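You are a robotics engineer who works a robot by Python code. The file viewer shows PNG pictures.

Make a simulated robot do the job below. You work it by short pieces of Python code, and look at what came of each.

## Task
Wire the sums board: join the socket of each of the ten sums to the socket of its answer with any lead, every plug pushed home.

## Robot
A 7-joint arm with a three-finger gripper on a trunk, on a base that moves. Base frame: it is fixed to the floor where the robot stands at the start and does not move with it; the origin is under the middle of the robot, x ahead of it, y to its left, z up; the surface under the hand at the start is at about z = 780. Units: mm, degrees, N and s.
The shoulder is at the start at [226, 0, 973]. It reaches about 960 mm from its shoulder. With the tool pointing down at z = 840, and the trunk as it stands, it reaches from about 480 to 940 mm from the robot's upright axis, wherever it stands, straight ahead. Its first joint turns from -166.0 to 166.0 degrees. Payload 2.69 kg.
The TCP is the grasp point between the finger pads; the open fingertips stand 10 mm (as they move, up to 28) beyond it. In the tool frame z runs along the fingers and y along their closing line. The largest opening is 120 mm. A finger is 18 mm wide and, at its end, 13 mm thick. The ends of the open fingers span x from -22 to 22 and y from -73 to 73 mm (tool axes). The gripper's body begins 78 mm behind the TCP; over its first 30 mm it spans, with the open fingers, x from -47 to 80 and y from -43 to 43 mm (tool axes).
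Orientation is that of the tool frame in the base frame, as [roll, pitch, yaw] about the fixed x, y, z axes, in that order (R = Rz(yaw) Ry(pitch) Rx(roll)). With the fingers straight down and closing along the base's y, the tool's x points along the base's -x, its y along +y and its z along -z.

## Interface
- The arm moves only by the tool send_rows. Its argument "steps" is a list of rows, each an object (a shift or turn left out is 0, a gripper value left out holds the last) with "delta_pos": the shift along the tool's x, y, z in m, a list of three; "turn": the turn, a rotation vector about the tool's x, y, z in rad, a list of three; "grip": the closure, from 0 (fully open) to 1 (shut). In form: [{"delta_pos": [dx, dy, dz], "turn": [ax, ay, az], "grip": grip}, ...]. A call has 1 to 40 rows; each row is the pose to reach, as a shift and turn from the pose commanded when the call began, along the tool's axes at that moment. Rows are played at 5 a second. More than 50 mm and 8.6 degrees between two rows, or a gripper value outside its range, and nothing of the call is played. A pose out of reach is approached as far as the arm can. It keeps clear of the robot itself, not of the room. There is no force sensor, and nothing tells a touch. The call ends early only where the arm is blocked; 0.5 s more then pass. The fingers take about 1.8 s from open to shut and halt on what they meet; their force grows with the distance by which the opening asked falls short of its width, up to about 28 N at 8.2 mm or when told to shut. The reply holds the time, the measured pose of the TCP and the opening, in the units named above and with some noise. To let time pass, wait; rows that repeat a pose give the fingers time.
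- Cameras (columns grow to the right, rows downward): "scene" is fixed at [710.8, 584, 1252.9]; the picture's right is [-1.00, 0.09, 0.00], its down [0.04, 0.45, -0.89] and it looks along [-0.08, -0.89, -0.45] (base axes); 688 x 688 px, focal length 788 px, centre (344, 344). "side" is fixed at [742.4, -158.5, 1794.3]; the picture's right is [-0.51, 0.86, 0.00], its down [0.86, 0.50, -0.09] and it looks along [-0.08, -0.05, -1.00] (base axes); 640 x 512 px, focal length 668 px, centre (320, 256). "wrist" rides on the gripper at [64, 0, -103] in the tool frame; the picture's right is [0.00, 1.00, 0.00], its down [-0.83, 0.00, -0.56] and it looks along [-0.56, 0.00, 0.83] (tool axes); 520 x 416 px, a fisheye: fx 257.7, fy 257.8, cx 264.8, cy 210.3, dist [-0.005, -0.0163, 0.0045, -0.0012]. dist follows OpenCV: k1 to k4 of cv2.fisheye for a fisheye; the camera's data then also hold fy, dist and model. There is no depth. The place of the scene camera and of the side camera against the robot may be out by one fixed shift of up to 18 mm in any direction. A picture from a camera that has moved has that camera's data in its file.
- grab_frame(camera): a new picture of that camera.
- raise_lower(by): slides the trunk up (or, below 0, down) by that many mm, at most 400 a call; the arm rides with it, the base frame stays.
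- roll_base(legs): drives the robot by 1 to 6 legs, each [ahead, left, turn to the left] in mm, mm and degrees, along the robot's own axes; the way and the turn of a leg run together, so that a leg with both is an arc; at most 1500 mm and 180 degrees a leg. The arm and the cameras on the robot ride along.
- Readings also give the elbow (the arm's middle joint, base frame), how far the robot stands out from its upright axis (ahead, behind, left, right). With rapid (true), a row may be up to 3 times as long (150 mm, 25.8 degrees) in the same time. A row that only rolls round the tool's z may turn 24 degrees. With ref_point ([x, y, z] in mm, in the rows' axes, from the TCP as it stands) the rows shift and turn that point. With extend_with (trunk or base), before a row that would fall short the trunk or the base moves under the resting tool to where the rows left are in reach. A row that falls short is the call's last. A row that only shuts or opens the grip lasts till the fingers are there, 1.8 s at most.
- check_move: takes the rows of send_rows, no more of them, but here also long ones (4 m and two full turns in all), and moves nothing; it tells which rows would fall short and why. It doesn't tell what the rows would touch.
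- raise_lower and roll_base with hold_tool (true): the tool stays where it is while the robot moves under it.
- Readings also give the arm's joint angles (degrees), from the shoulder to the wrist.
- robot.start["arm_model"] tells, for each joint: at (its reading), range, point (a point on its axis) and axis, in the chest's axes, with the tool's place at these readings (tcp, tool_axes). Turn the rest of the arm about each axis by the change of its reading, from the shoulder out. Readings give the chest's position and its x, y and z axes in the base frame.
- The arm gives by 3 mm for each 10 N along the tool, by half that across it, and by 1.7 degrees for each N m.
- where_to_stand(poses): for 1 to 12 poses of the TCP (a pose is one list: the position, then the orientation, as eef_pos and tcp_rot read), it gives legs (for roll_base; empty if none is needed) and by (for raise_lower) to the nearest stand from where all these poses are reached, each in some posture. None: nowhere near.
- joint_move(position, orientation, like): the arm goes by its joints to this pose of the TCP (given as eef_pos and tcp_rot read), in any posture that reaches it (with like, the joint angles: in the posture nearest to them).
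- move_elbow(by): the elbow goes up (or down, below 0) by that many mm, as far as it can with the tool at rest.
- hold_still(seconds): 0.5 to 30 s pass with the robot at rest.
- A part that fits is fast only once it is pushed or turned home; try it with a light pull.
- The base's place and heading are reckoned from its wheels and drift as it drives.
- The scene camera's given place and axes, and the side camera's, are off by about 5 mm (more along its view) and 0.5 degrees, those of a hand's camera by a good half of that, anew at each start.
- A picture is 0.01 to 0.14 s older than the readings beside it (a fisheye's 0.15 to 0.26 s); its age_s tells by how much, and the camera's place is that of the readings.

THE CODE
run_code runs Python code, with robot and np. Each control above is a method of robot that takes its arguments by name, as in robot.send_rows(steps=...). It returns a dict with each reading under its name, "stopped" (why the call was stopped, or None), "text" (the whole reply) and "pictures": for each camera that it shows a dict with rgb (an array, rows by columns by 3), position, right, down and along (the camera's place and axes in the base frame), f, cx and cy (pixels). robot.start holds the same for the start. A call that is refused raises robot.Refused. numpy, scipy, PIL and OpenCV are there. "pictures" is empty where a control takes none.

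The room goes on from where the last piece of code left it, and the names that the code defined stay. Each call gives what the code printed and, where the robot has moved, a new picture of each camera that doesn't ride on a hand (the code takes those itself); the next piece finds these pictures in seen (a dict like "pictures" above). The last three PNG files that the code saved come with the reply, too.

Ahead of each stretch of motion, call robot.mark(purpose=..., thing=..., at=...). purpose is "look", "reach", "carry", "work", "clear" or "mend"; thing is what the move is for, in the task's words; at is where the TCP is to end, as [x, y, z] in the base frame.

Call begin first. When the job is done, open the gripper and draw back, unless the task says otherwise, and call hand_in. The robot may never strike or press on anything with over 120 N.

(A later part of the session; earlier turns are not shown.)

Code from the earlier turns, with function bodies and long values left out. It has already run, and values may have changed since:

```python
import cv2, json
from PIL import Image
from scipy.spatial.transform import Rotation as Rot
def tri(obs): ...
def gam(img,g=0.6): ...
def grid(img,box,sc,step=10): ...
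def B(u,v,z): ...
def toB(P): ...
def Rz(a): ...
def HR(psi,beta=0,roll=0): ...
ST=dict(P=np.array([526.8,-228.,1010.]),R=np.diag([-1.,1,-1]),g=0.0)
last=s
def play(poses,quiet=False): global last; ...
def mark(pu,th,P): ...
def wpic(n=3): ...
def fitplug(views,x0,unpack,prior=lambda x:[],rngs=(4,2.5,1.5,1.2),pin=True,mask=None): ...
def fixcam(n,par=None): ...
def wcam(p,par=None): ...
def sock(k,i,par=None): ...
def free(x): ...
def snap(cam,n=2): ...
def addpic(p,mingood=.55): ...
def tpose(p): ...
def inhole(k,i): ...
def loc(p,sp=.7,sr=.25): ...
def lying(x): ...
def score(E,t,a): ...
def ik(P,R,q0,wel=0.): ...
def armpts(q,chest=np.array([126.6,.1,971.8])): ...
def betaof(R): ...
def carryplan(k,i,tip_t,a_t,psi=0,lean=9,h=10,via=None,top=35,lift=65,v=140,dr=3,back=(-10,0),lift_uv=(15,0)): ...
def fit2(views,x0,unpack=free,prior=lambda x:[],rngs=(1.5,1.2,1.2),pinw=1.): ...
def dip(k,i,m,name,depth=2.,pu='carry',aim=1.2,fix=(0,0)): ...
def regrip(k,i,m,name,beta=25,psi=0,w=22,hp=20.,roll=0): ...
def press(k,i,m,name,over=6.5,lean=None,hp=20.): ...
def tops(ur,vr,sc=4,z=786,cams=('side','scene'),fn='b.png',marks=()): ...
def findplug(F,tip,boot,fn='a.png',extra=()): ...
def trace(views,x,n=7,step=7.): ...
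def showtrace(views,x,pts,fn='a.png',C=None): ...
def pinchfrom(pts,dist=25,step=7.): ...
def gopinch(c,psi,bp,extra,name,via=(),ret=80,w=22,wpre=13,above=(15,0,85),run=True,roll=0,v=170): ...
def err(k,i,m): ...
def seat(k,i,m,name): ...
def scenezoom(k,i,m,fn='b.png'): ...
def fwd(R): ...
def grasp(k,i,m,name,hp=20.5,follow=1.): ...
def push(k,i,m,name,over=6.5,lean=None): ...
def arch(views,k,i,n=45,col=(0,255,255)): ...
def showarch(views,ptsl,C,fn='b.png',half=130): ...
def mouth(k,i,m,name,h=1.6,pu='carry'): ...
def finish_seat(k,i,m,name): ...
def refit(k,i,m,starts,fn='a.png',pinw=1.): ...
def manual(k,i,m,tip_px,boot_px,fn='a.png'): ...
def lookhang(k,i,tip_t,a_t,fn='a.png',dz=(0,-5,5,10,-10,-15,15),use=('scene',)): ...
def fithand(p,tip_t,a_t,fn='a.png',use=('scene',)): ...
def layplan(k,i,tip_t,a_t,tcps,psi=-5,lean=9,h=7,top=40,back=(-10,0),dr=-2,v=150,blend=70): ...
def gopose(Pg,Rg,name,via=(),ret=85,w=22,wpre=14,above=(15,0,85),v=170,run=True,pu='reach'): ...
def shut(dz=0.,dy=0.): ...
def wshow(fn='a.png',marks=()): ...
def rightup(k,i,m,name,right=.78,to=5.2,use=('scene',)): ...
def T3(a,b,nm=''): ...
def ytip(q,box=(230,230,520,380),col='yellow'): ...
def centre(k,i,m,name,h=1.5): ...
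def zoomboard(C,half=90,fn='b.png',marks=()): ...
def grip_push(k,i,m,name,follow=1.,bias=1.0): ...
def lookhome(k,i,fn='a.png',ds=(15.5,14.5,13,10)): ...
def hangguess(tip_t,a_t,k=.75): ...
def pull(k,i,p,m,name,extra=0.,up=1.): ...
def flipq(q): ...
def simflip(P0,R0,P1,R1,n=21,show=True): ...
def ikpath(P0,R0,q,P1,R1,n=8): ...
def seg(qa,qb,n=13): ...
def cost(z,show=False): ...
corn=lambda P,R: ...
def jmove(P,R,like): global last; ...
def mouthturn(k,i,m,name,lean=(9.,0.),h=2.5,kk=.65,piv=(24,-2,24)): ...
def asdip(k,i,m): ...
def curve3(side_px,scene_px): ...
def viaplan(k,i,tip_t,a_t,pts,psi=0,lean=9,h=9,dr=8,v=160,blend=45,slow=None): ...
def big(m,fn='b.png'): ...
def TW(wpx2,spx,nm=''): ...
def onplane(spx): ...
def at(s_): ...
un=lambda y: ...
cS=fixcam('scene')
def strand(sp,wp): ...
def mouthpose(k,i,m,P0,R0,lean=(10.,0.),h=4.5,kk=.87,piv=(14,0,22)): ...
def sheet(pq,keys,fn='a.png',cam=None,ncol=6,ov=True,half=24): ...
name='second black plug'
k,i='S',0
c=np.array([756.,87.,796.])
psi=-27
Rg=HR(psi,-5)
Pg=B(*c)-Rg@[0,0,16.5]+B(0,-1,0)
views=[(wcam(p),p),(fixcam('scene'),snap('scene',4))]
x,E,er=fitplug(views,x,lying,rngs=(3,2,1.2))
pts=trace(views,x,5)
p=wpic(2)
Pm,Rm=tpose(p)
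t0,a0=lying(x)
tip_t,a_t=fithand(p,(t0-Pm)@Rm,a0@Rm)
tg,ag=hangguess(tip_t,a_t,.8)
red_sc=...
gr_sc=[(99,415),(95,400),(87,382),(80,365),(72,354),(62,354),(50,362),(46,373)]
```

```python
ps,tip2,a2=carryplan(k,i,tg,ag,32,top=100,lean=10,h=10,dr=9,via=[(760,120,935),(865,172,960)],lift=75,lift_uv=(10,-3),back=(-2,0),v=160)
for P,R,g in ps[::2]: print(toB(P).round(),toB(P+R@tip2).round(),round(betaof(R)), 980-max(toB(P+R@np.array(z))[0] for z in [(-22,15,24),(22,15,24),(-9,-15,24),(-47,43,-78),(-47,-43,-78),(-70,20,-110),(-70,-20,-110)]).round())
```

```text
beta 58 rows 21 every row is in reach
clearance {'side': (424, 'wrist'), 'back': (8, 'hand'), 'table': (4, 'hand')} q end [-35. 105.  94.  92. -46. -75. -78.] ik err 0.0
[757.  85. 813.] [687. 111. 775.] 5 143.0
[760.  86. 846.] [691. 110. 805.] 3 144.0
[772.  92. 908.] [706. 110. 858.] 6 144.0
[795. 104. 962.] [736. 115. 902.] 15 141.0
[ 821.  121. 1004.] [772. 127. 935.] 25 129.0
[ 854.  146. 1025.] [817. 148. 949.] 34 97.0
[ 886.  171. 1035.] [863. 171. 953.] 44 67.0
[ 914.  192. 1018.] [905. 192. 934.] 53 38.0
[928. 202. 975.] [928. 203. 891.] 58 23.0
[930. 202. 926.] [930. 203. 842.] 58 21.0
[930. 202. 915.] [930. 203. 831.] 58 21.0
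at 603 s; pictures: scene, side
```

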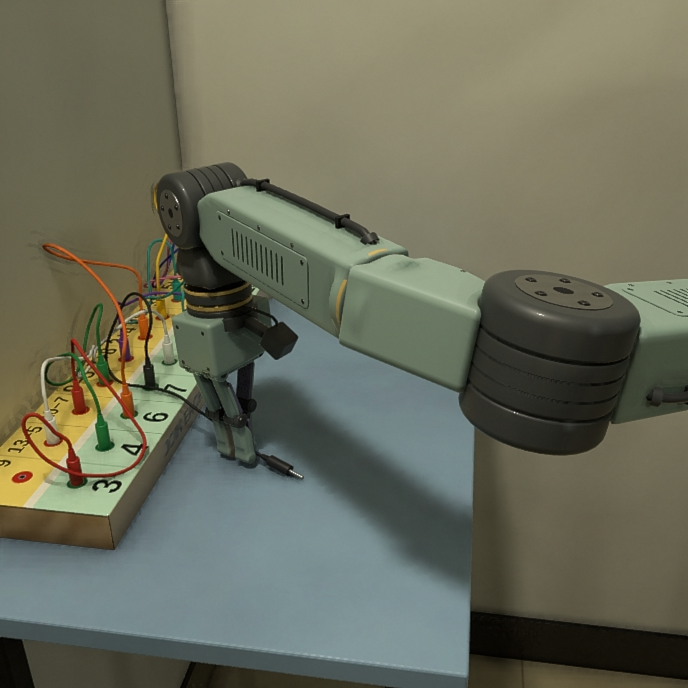

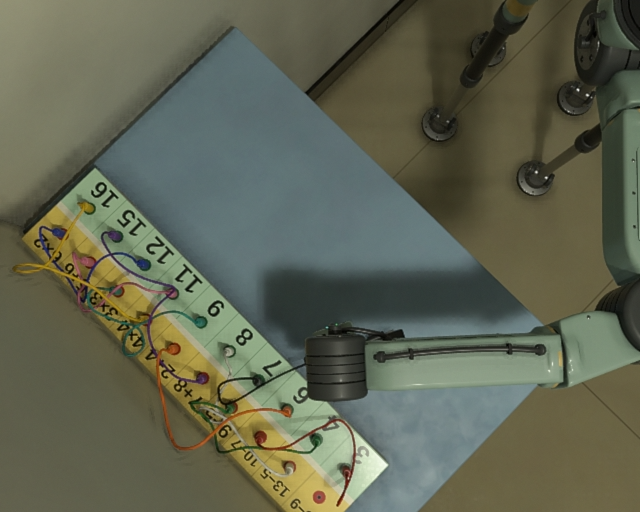

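```python
mark('carry',name,ps[-1][0]); play(ps); m=lookhang(k,i,tip2,a2); print(err(k,i,m))
Image.fromarray(cv2.resize(gam(m['p']['rgb'],.7),None,fx=2,fy=2,interpolation=cv2.INTER_CUBIC)).save('b.png')
```

```text
t 607.6 n 21 cmdB [930.36 202.44 915.16] errB [1.17 0.21 0.94] rot [ 0.06  0.05 -0.02] w 1.8 q [-35. 100.  89.  91. -43. -79. -74.] chest z 966.3
loc 1 [-0.19  0.02 -0.21  0.    0.01  0.  ] 0.0
wrist only [-9.59 -2.64 14.  ] [16.7   8.03] 37.2
stereo     [-7.89 -1.57 13.2 ] [14.2   6.42] [37.9, 43.2] [ 0.01  0.02 -0.02 -0.15 -0.    0.24]
rigid      [ 0.47 -0.07 10.4 ] [8.5  5.36]
in tool [73.36 -6.2  36.69] [-0.95  0.09 -0.29] hand-cmd [ 0.47 -0.05  0.4 ]
[-7.6  -1.44 13.2 ]
at 608 s; pictures: scene, side, a.png, b.png
```

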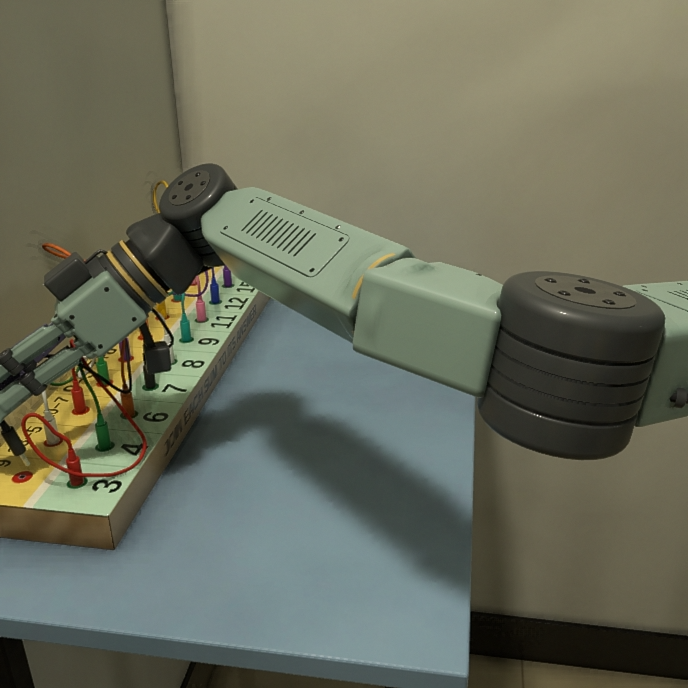

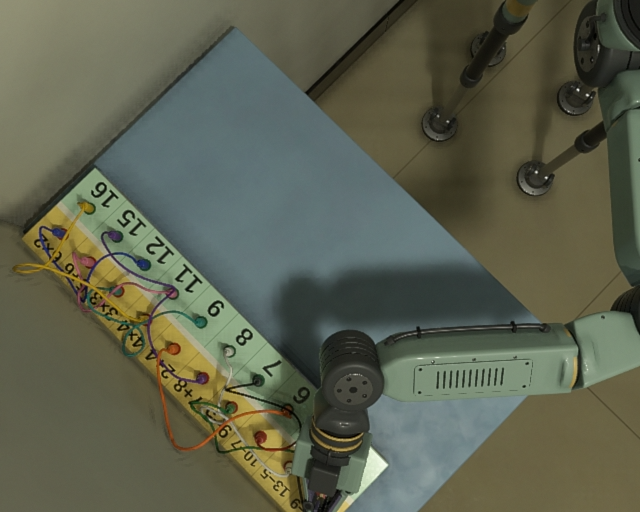

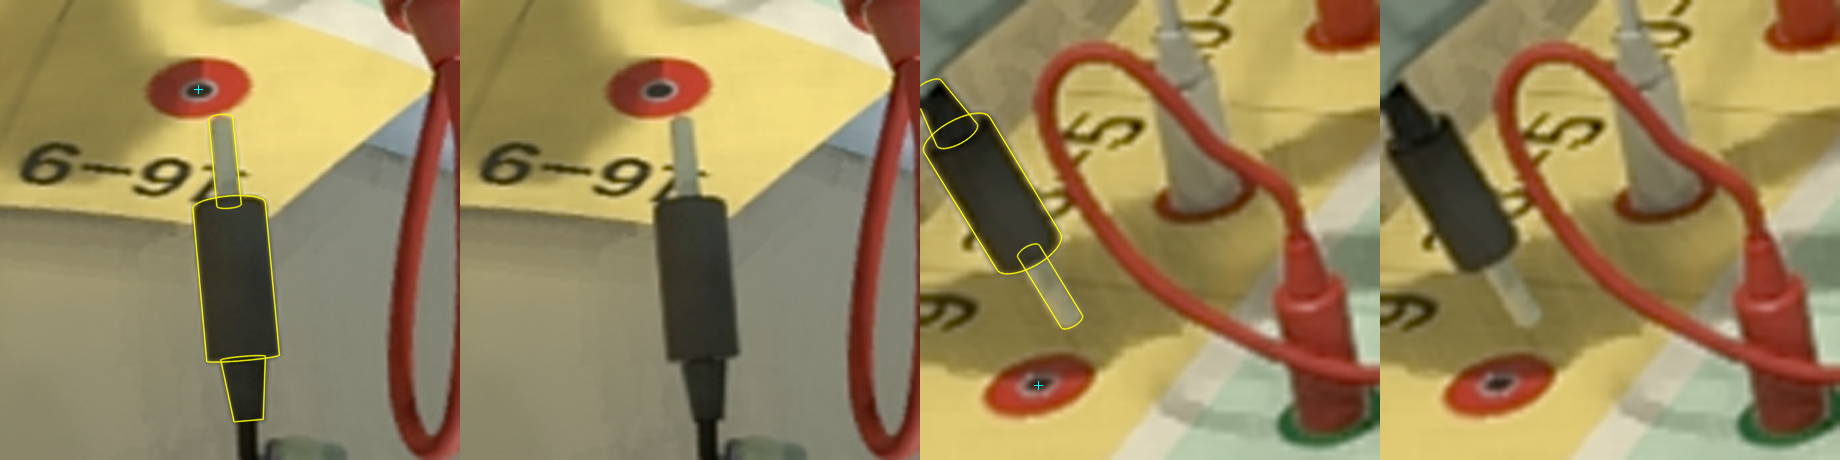

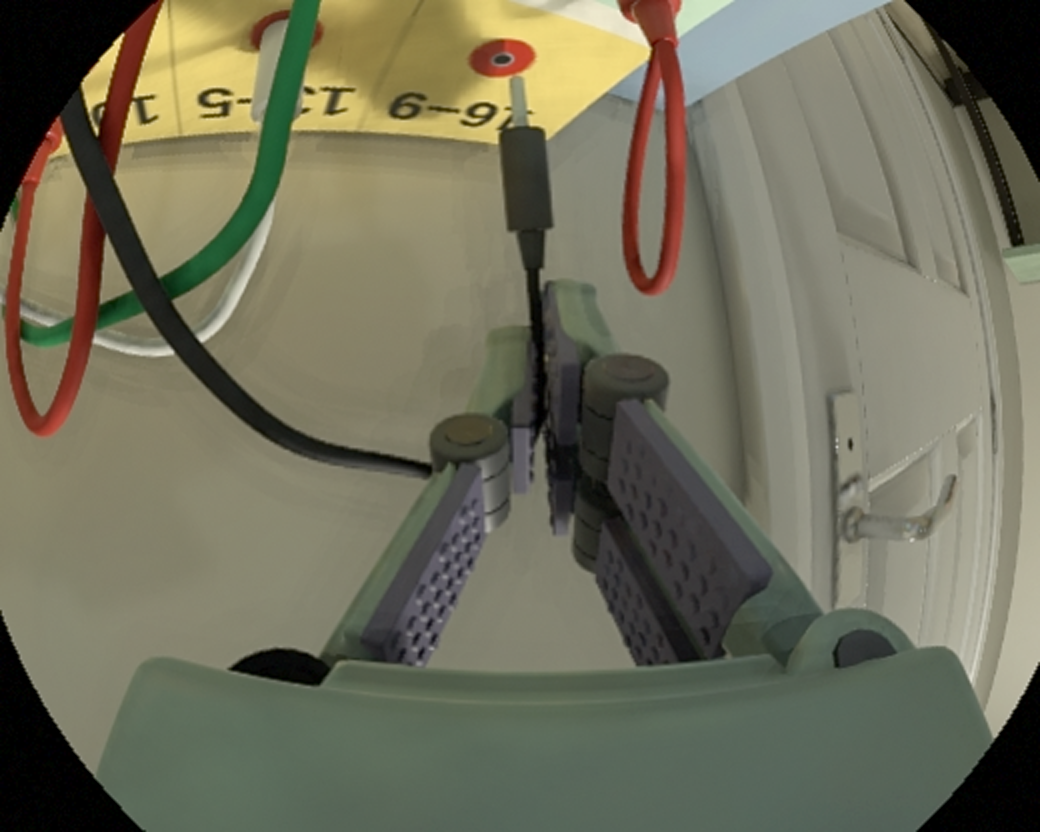

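```python
m=mouthturn(k,i,m,name,lean=(8.,4.5),h=2.8,kk=.87,piv=(14,0,22)); print(err(k,i,m))
```

```text
beta 65.19258449202874 every row is in reach
clearance {'side': (438, 'wrist'), 'back': (8, 'hand'), 'table': (87, 'hand')} q end [-37.  98.  92.  96. -32. -78. -82.] ik err 0.0
t 609.0 n 6 cmdB [928.99 201.14 905.07] errB [ 0.11 -0.26  0.03] rot [-0.27  0.1  -0.22] w 1.8 q [-37.  98.  92.  96. -33. -78. -82.] chest z 968.5
loc 1 [-0.1   0.27 -0.03  0.02  0.01  0.  ] 0.0
wrist only [-1.89 -1.59  2.75] [8.99 5.42] 41.1
stereo     [-0.82 -0.88  2.18] [7.75 4.55] [41.0, 40.2] [ 0.01  0.24 -0.02 -0.21 -0.06  0.27]
rigid      [-0.83 -0.86  2.4 ] [8.09 4.69]
in tool [73.81 -5.97 35.82] [-0.96  0.08 -0.28] hand-cmd [-0.14 -0.47 -0.07]
[-0.65 -0.79  2.18]
at 609 s; pictures: scene, side, a.png
```

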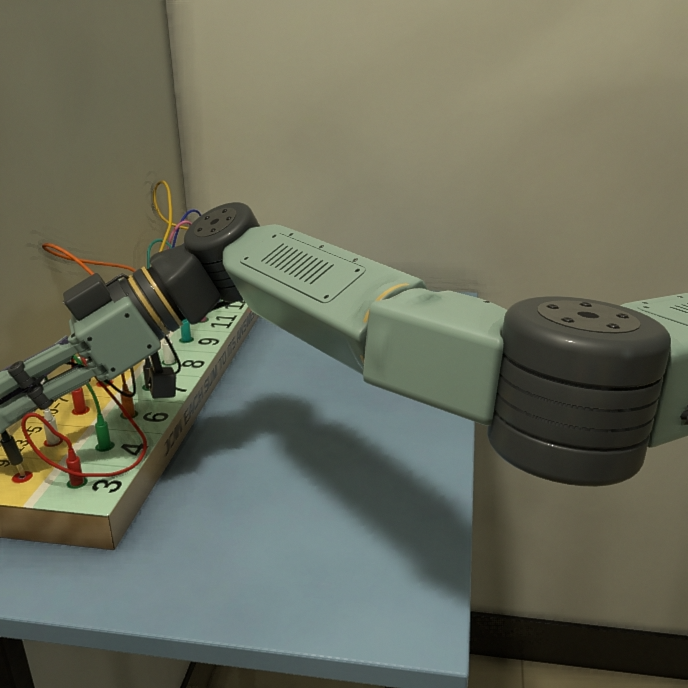

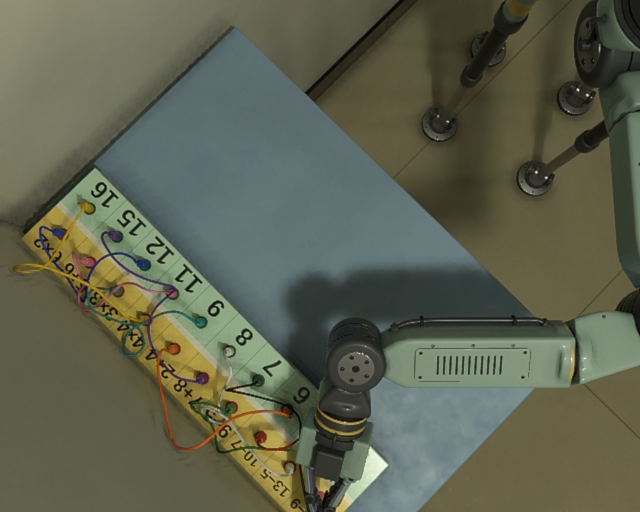

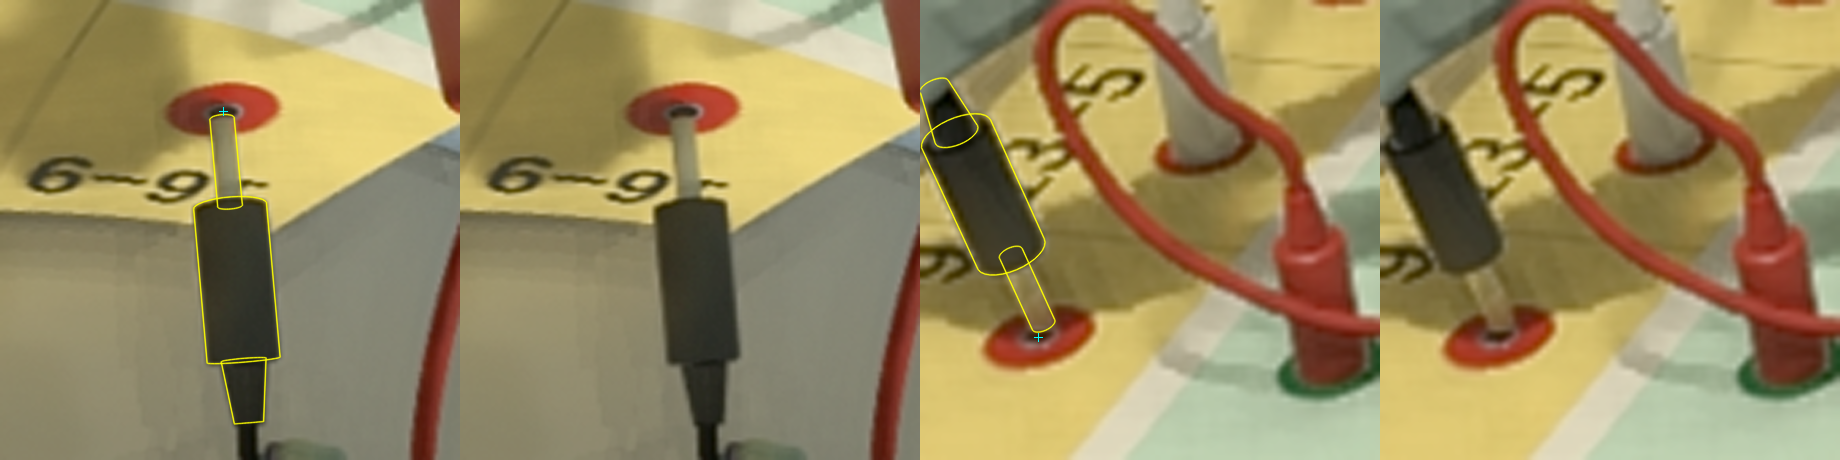

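```python
m=dip(k,i,m,name,depth=2.6); big(m)
```

```text
t 610.1 n 4 cmdB [929.22 201.68 900.3 ] errB [0.32 1.48 1.  ] rot [-0.27  0.1  -0.32] w 1.8 q [-37.  98.  92.  96. -32. -77. -82.] chest z 968.5
loc 1 [-0.13 -0.26 -0.37 -0.02  0.01 -0.  ] 0.0
tip [-0.19 -0.05 -2.16] lean [8.47 5.38] at the surface [0.14 0.16] [26.3, 28.9]
at 610 s; pictures: scene, side, a.png, b.png
```

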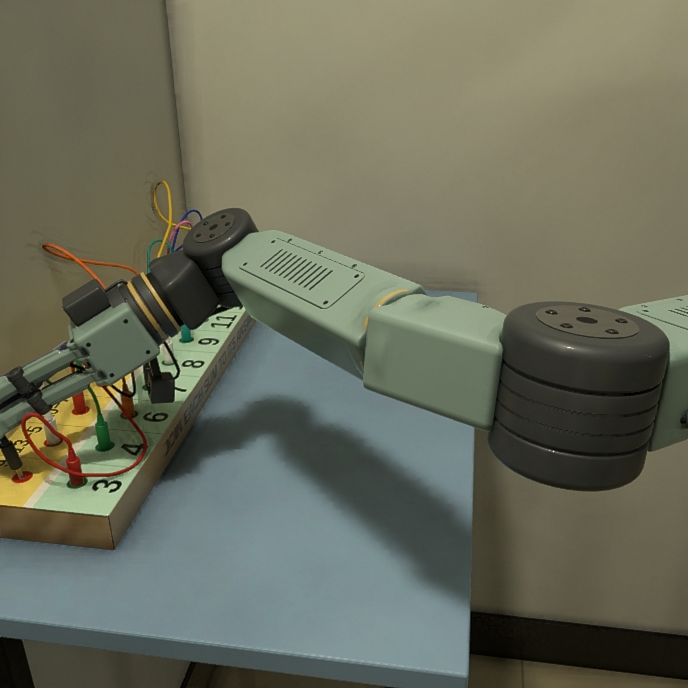

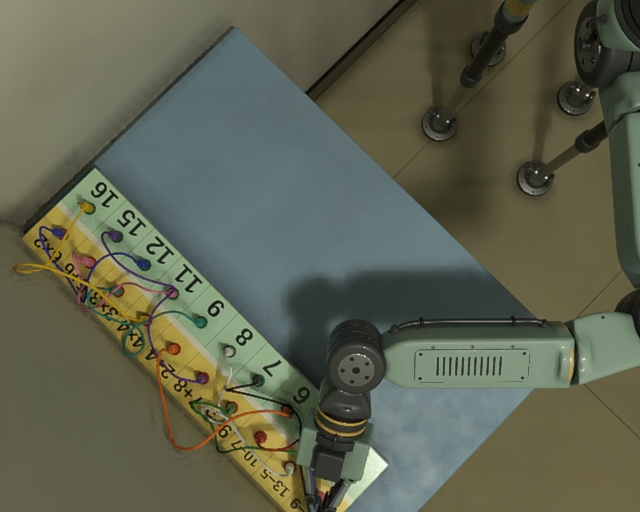

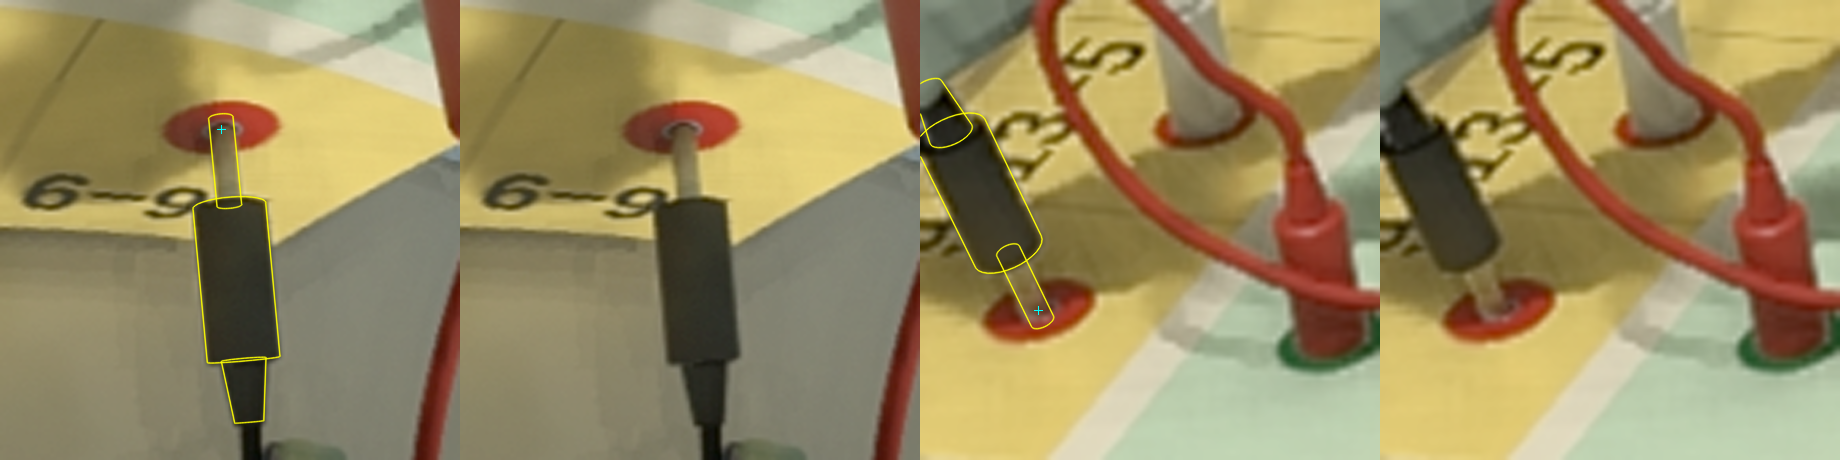

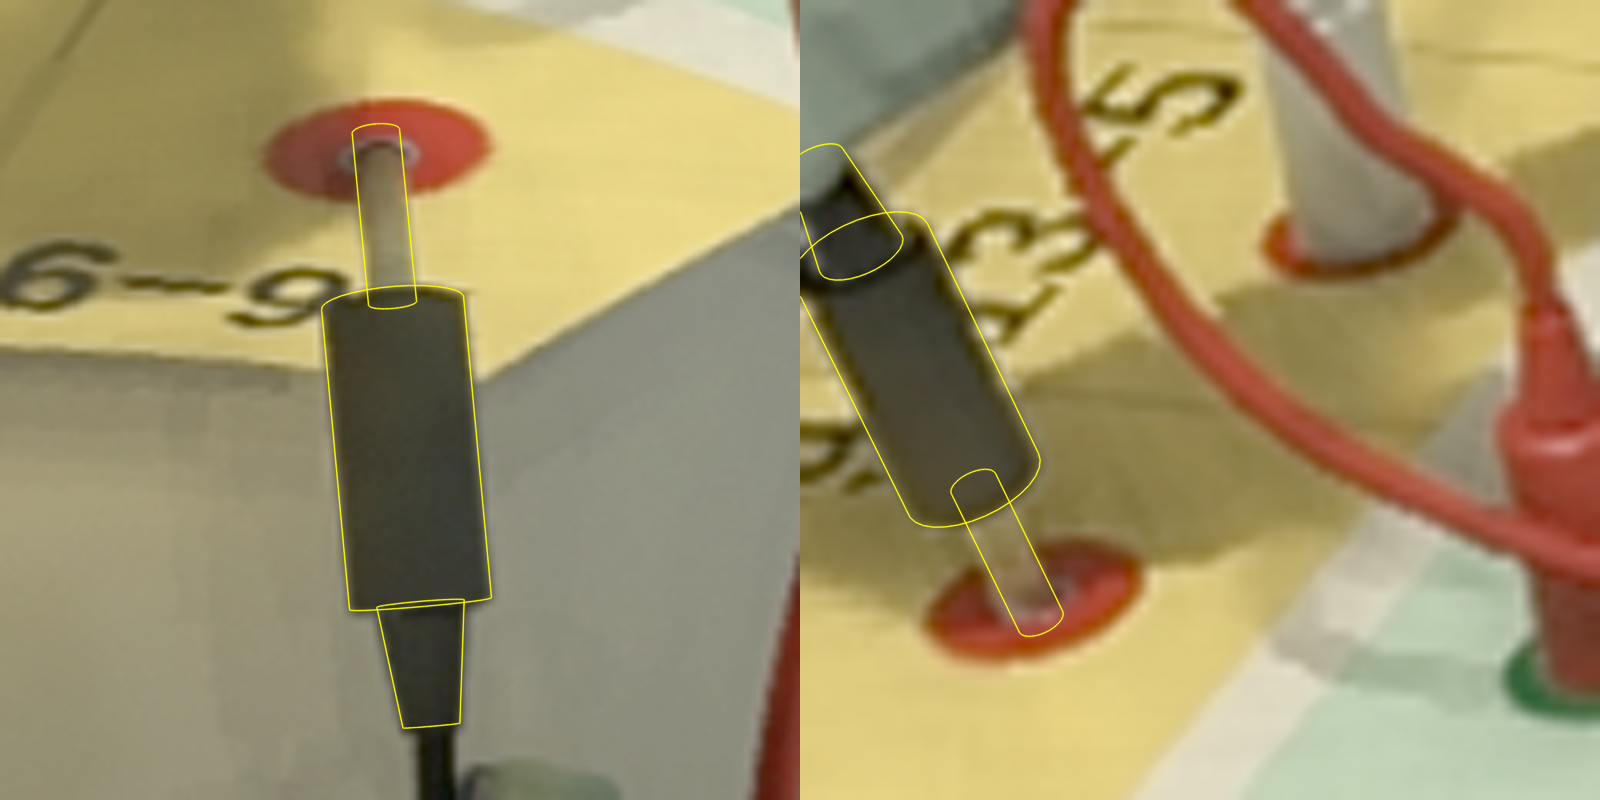

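```python
m=rightup(k,i,m,name,right=.7,to=5.6)
Image.fromarray(cv2.resize(gam(m['p']['rgb'],.7),None,fx=2,fy=2,interpolation=cv2.INTER_CUBIC)).save('b.png')
```

```text
t 611.3 n 3 cmdB [924.4  198.63 897.39] errB [-0.29  1.58  0.71] rot [-0.2   0.02  0.27] w 1.8 q [-37.  98.  93.  97. -32. -78. -83.] chest z 967.0
loc 1 [-0.08 -0.37 -0.38 -0.02  0.01 -0.  ] 0.0
in hole: depth,tilts,offset [ 3.9  -2.6  -1.01 -0.06 -0.06] [27.9, 33.4]
hole in tool [66.28 -5.53 38.89] hand-cmd [-0.01 -0.17 -0.12]
at 611 s; pictures: scene, side, a.png, b.png
```

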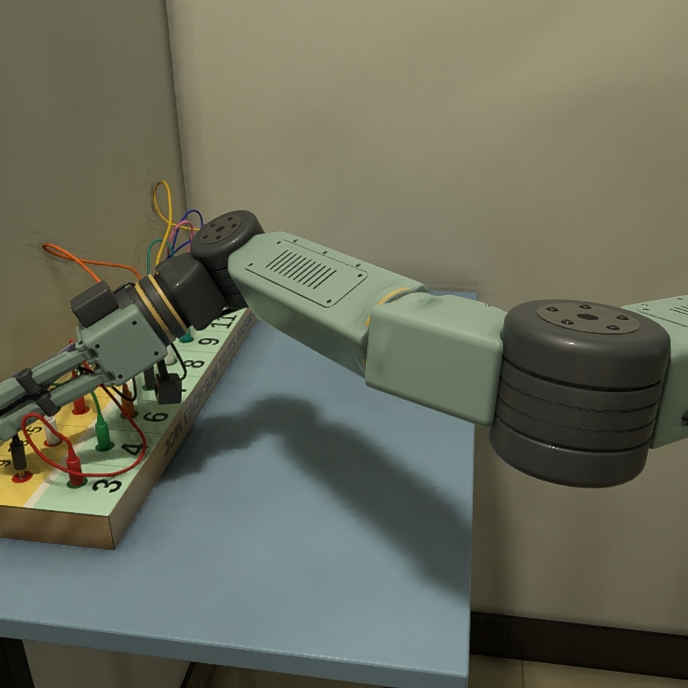

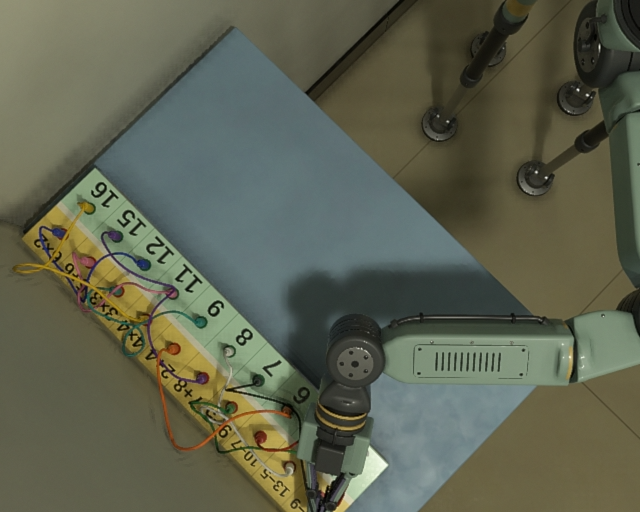

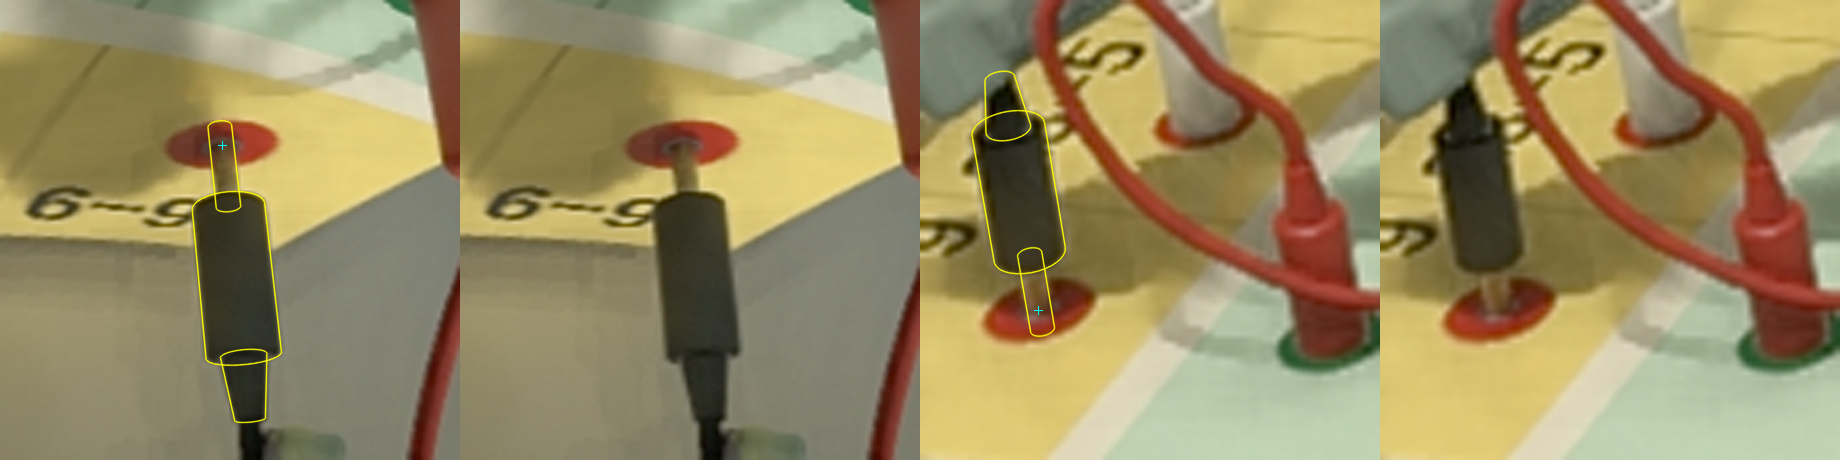

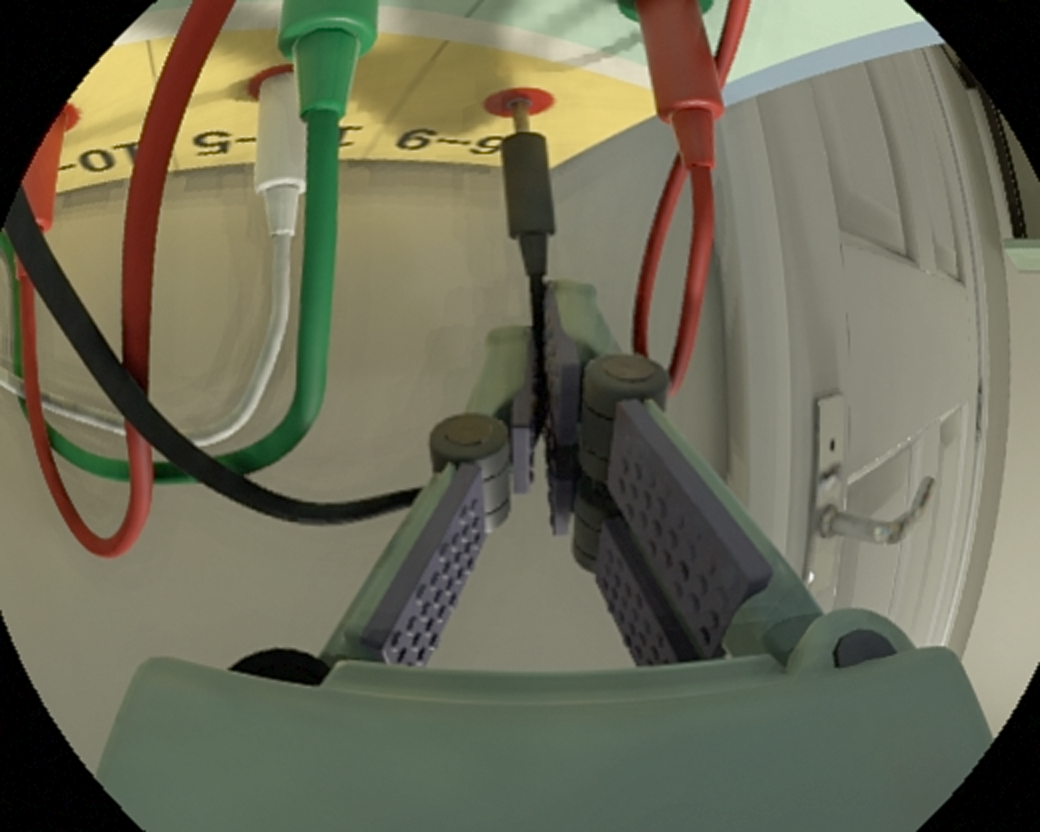

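```python
m=regrip(k,i,m,name,beta=35,psi=32,w=21); scenezoom(k,i,m)
Image.fromarray(cv2.resize(gam(m['p']['rgb'],.7),None,fx=2,fy=2,interpolation=cv2.INTER_CUBIC)).save('c.png')
```

```text
every row is in reach
t 614.5 n 11 cmdB [925.29 200.31 871.58] errB [ 0.96  1.18 -0.18] rot [ 0.  -0.   0.1] w 17.0 q [-32.  96.  83.  78. -63. -83. -64.] chest z 966.5
loc 1 [-0.28 -0.07 -0.34 -0.    0.01  0.  ] 0.0
in hole: depth,tilts,offset [ 3.81  6.8   1.44  0.02 -0.02] [27.3]
hole in tool [25.03  0.05 44.72] hand-cmd [ 0.36  0.08 -0.02]
at 615 s; pictures: scene, side, a.png, b.png, c.png
```

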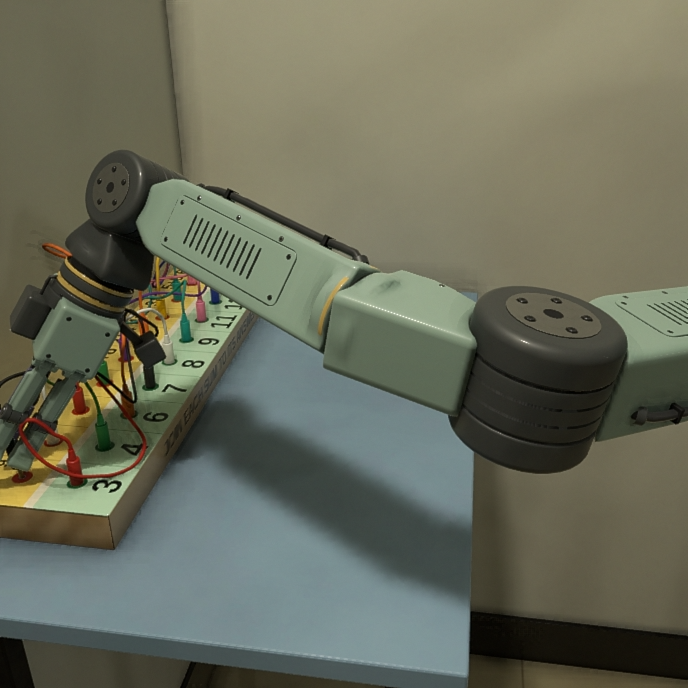

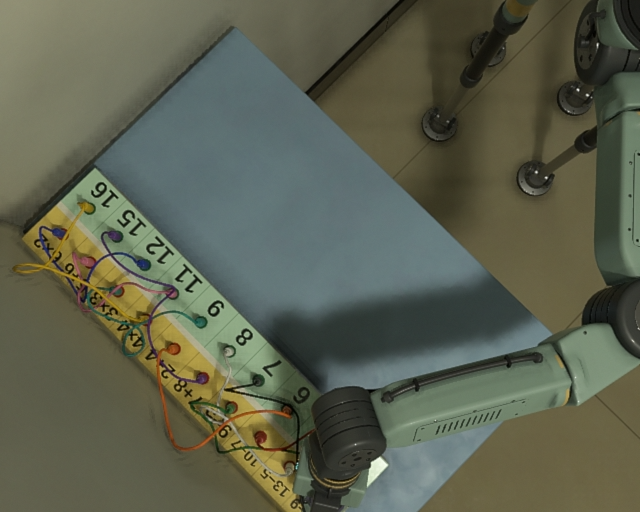

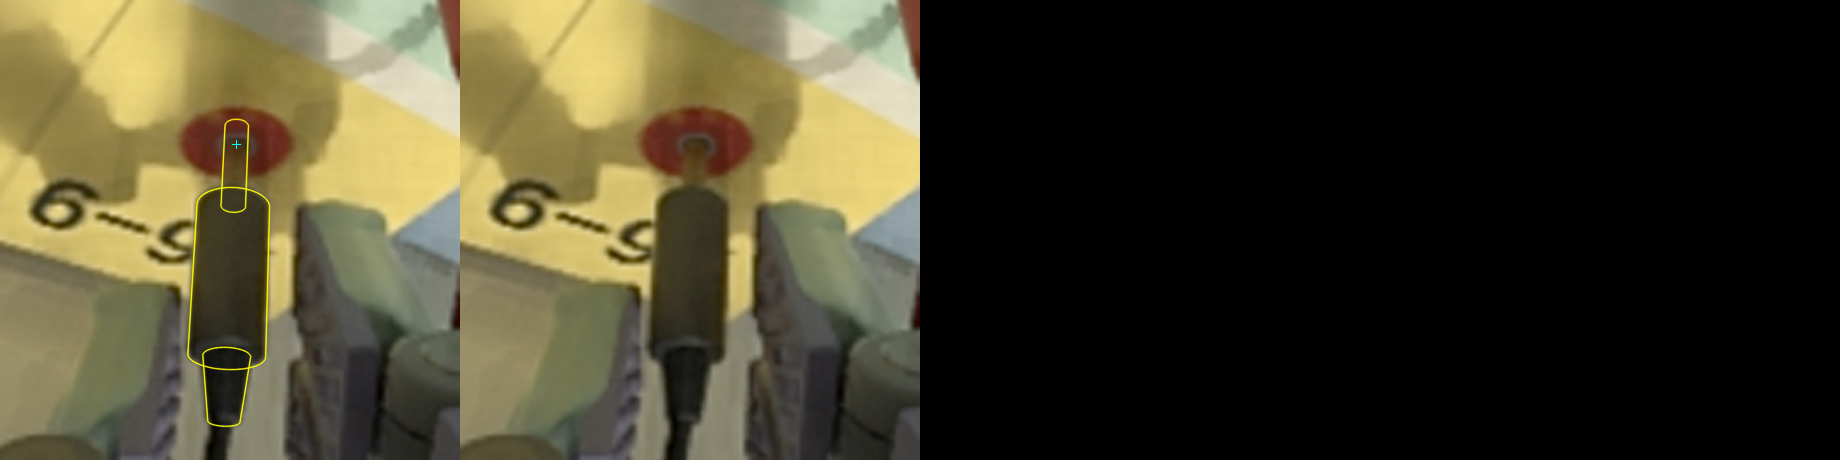

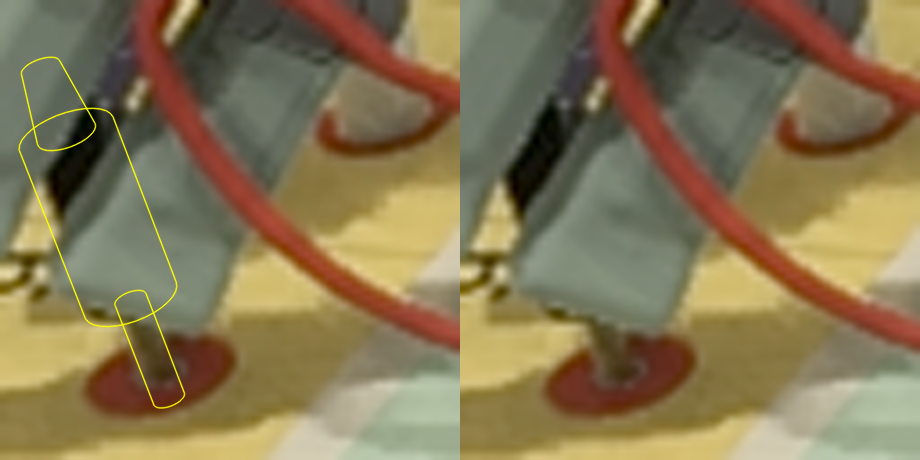

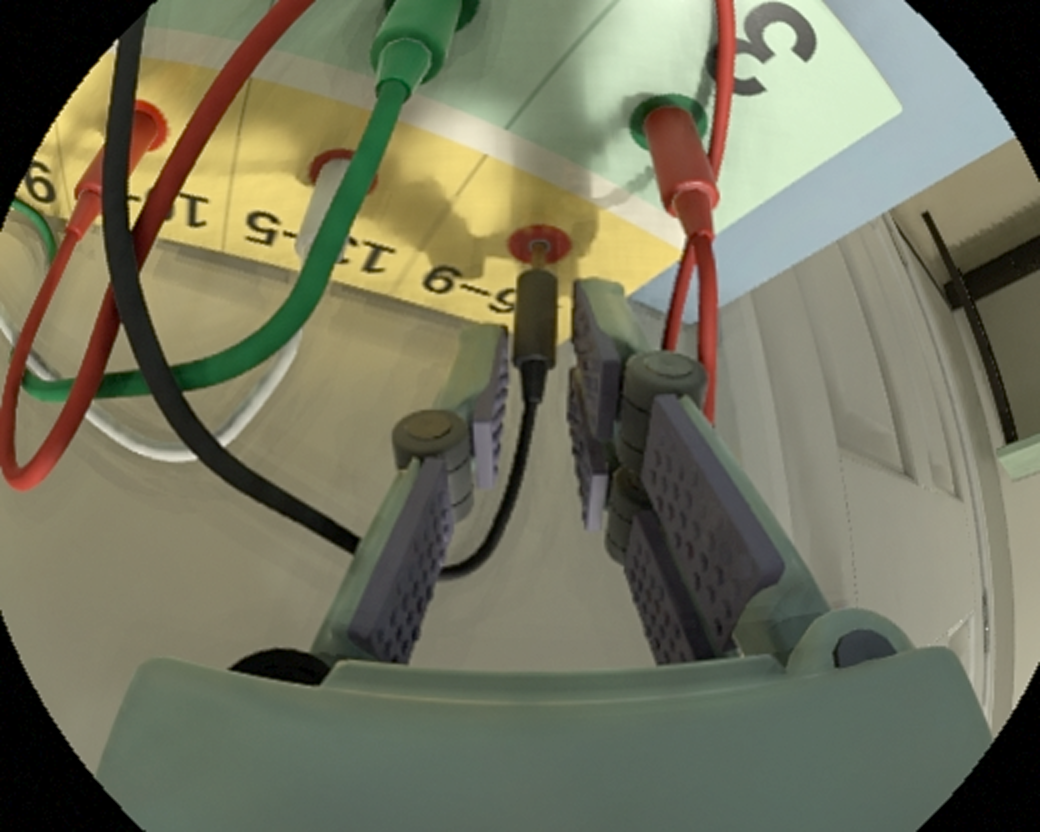

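```python
m,p,x=grip_push(k,i,m,name,bias=.5)
```

```text
shift [2.74 1.75 0.4 ]
t 615.8 n 4 cmdB [928.04 202.07 871.98] errB [ 0.17 -0.17  0.82] rot [0.33 0.09 0.23] w 12.1 q [-31.  96.  83.  77. -63. -83. -64.] chest z 966.5
loc 1 [ 0.03  0.21  0.1   0.01 -0.    0.  ] 0.0
in hole: depth,tilts,offset [ 3.81  8.25  4.58 -0.01  0.05] [18.7]
hole in tool [28.08 -0.14 43.52] hand-cmd [0.27 0.06 0.35]
axis x at z=26,19 and body top 10.9 4.0 [ 2.  -0.4 17. ]
lean 9.393287059683189 side -0.5024054216968298
NOT PUSHED
at 616 s; pictures: scene, side, a.png
```

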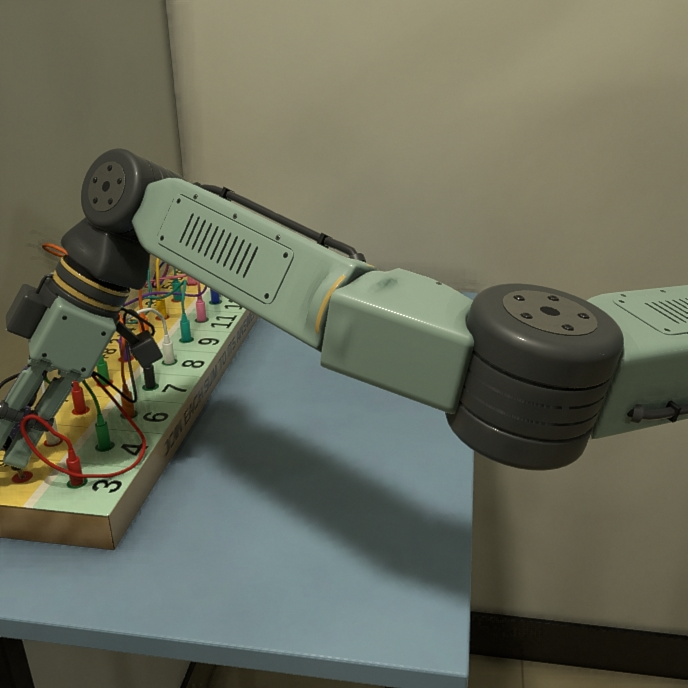

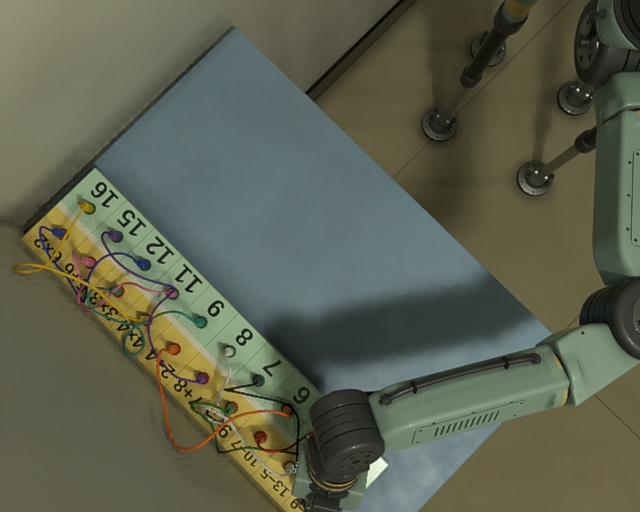

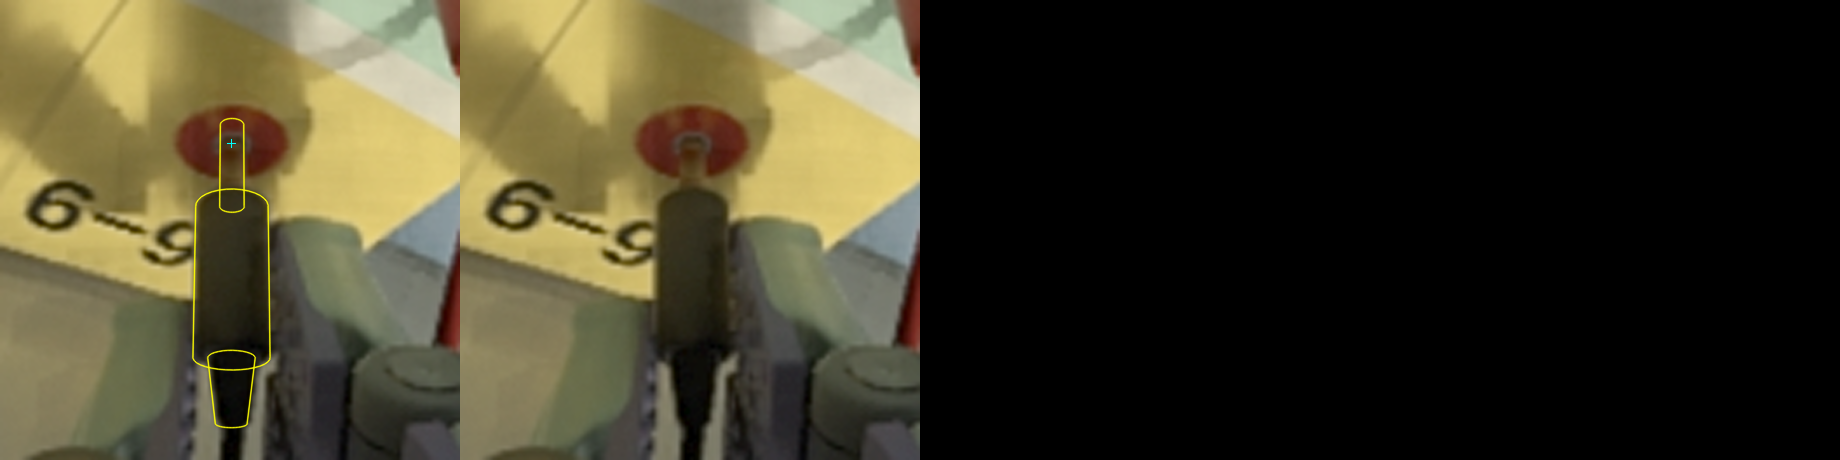

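```python
pw=m['p']; cw=wcam(pw); Pm,Rm=tpose(pw); qs=snap('scene',6)
i1=grid(gam(pw['rgb'],.6),(270,110,390,230),800/120,10); i2=grid(gam(qs['rgb'],.7),(0,390,100,490),8,10)
Image.fromarray(np.hstack([cv2.resize(i1,(800,800)),cv2.resize(i2,(800,800))])).save('a.png')
x2,sc_,nu=fit2([(cw,pw),(cS,qs)],m['x'],inhole(k,i),prior=lambda x:[x[3]/.3,x[4]/.3,(x[0]-3.85)/.3],pinw=1.); print(x2,sc_)
scenezoom(k,i,m)
```

```text
[ 3.75  7.74  3.7  -0.02  0.25] [24.5, 14.9]
at 616 s; pictures: a.png, b.png
```

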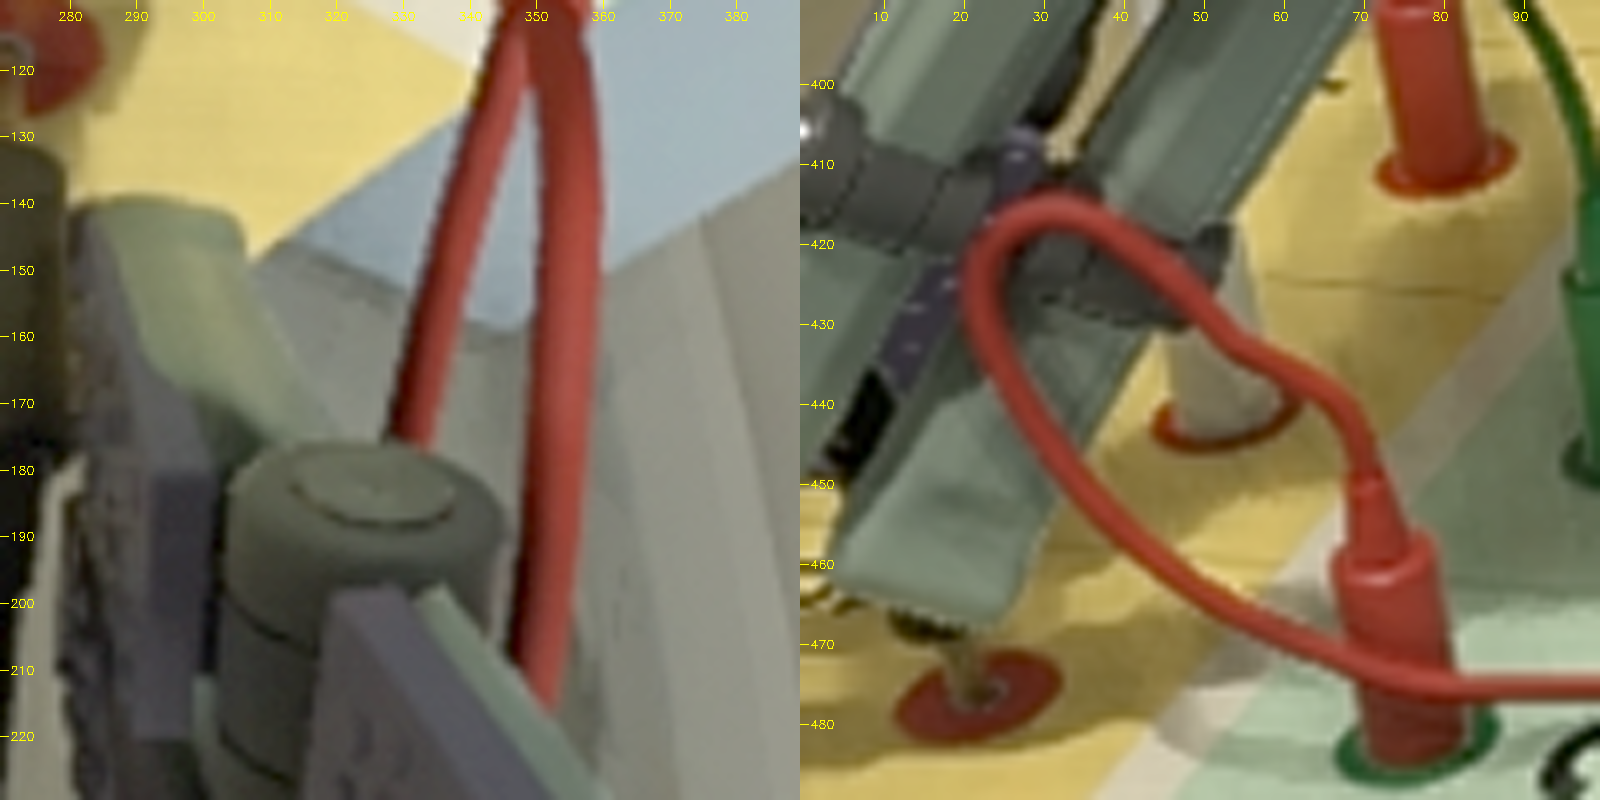

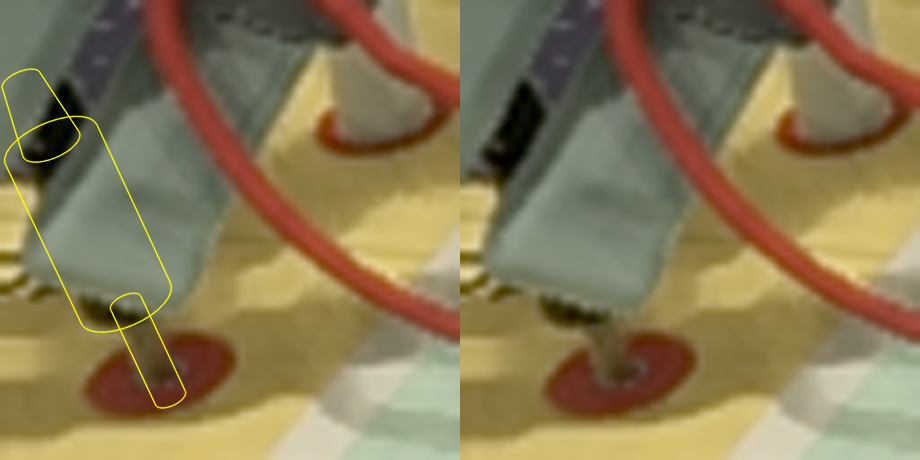

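```python
X,e=tri([(cw,np.array([325.,184])),(cS,np.array([51.,424]))]); kn=(X-Pm)@Rm; print(kn,e)
Hh=sock(k,i); R=ST['R']; fw=fwd(R); ax=np.cross([0,0,1.],fw); l=8.8
for dpsi in (0,6,10):
    M=Rz(dpsi)@Rot.from_rotvec(ax*np.radians(-l)).as_matrix(); Pn=Hh+M@(Pm-Hh)-[0,0,11.8]; Rn=M@Rm
    out=[]
    for nm,pt in (('knuckle',kn),('link',np.array([22,30,-50.])),('link2',np.array([22,24,-35.])),('cam',np.array([80,0,-100.]))):
        b=toB(Pn+Rn@pt-sock('A',0)); out.append((nm,b.round(),round(float(np.hypot(b[0],b[1])),1)))
    print(dpsi,out)
```

```text
[ 21.8   18.21 -24.46] [array([ 0.4, -0.8]), array([-0.2, -0.3])]
0 [('knuckle', array([ 8., -7., 42.]), 10.8), ('link', array([-13.,  -7.,  60.]), 14.9), ('link2', array([-1., -6., 49.]), 6.4), ('cam', array([-62., -73.,  56.]), 95.7)]
6 [('knuckle', array([  9., -12.,  42.]), 15.0), ('link', array([-12., -14.,  60.]), 18.4), ('link2', array([ -0., -12.,  49.]), 12.0), ('cam', array([-54., -85.,  56.]), 100.2)]
10 [('knuckle', array([ 10., -15.,  42.]), 18.0), ('link', array([-11., -18.,  60.]), 21.4), ('link2', array([  1., -16.,  49.]), 15.7), ('cam', array([-48., -92.,  56.]), 103.5)]
at 616 s; pictures: none, as the robot has not moved
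```

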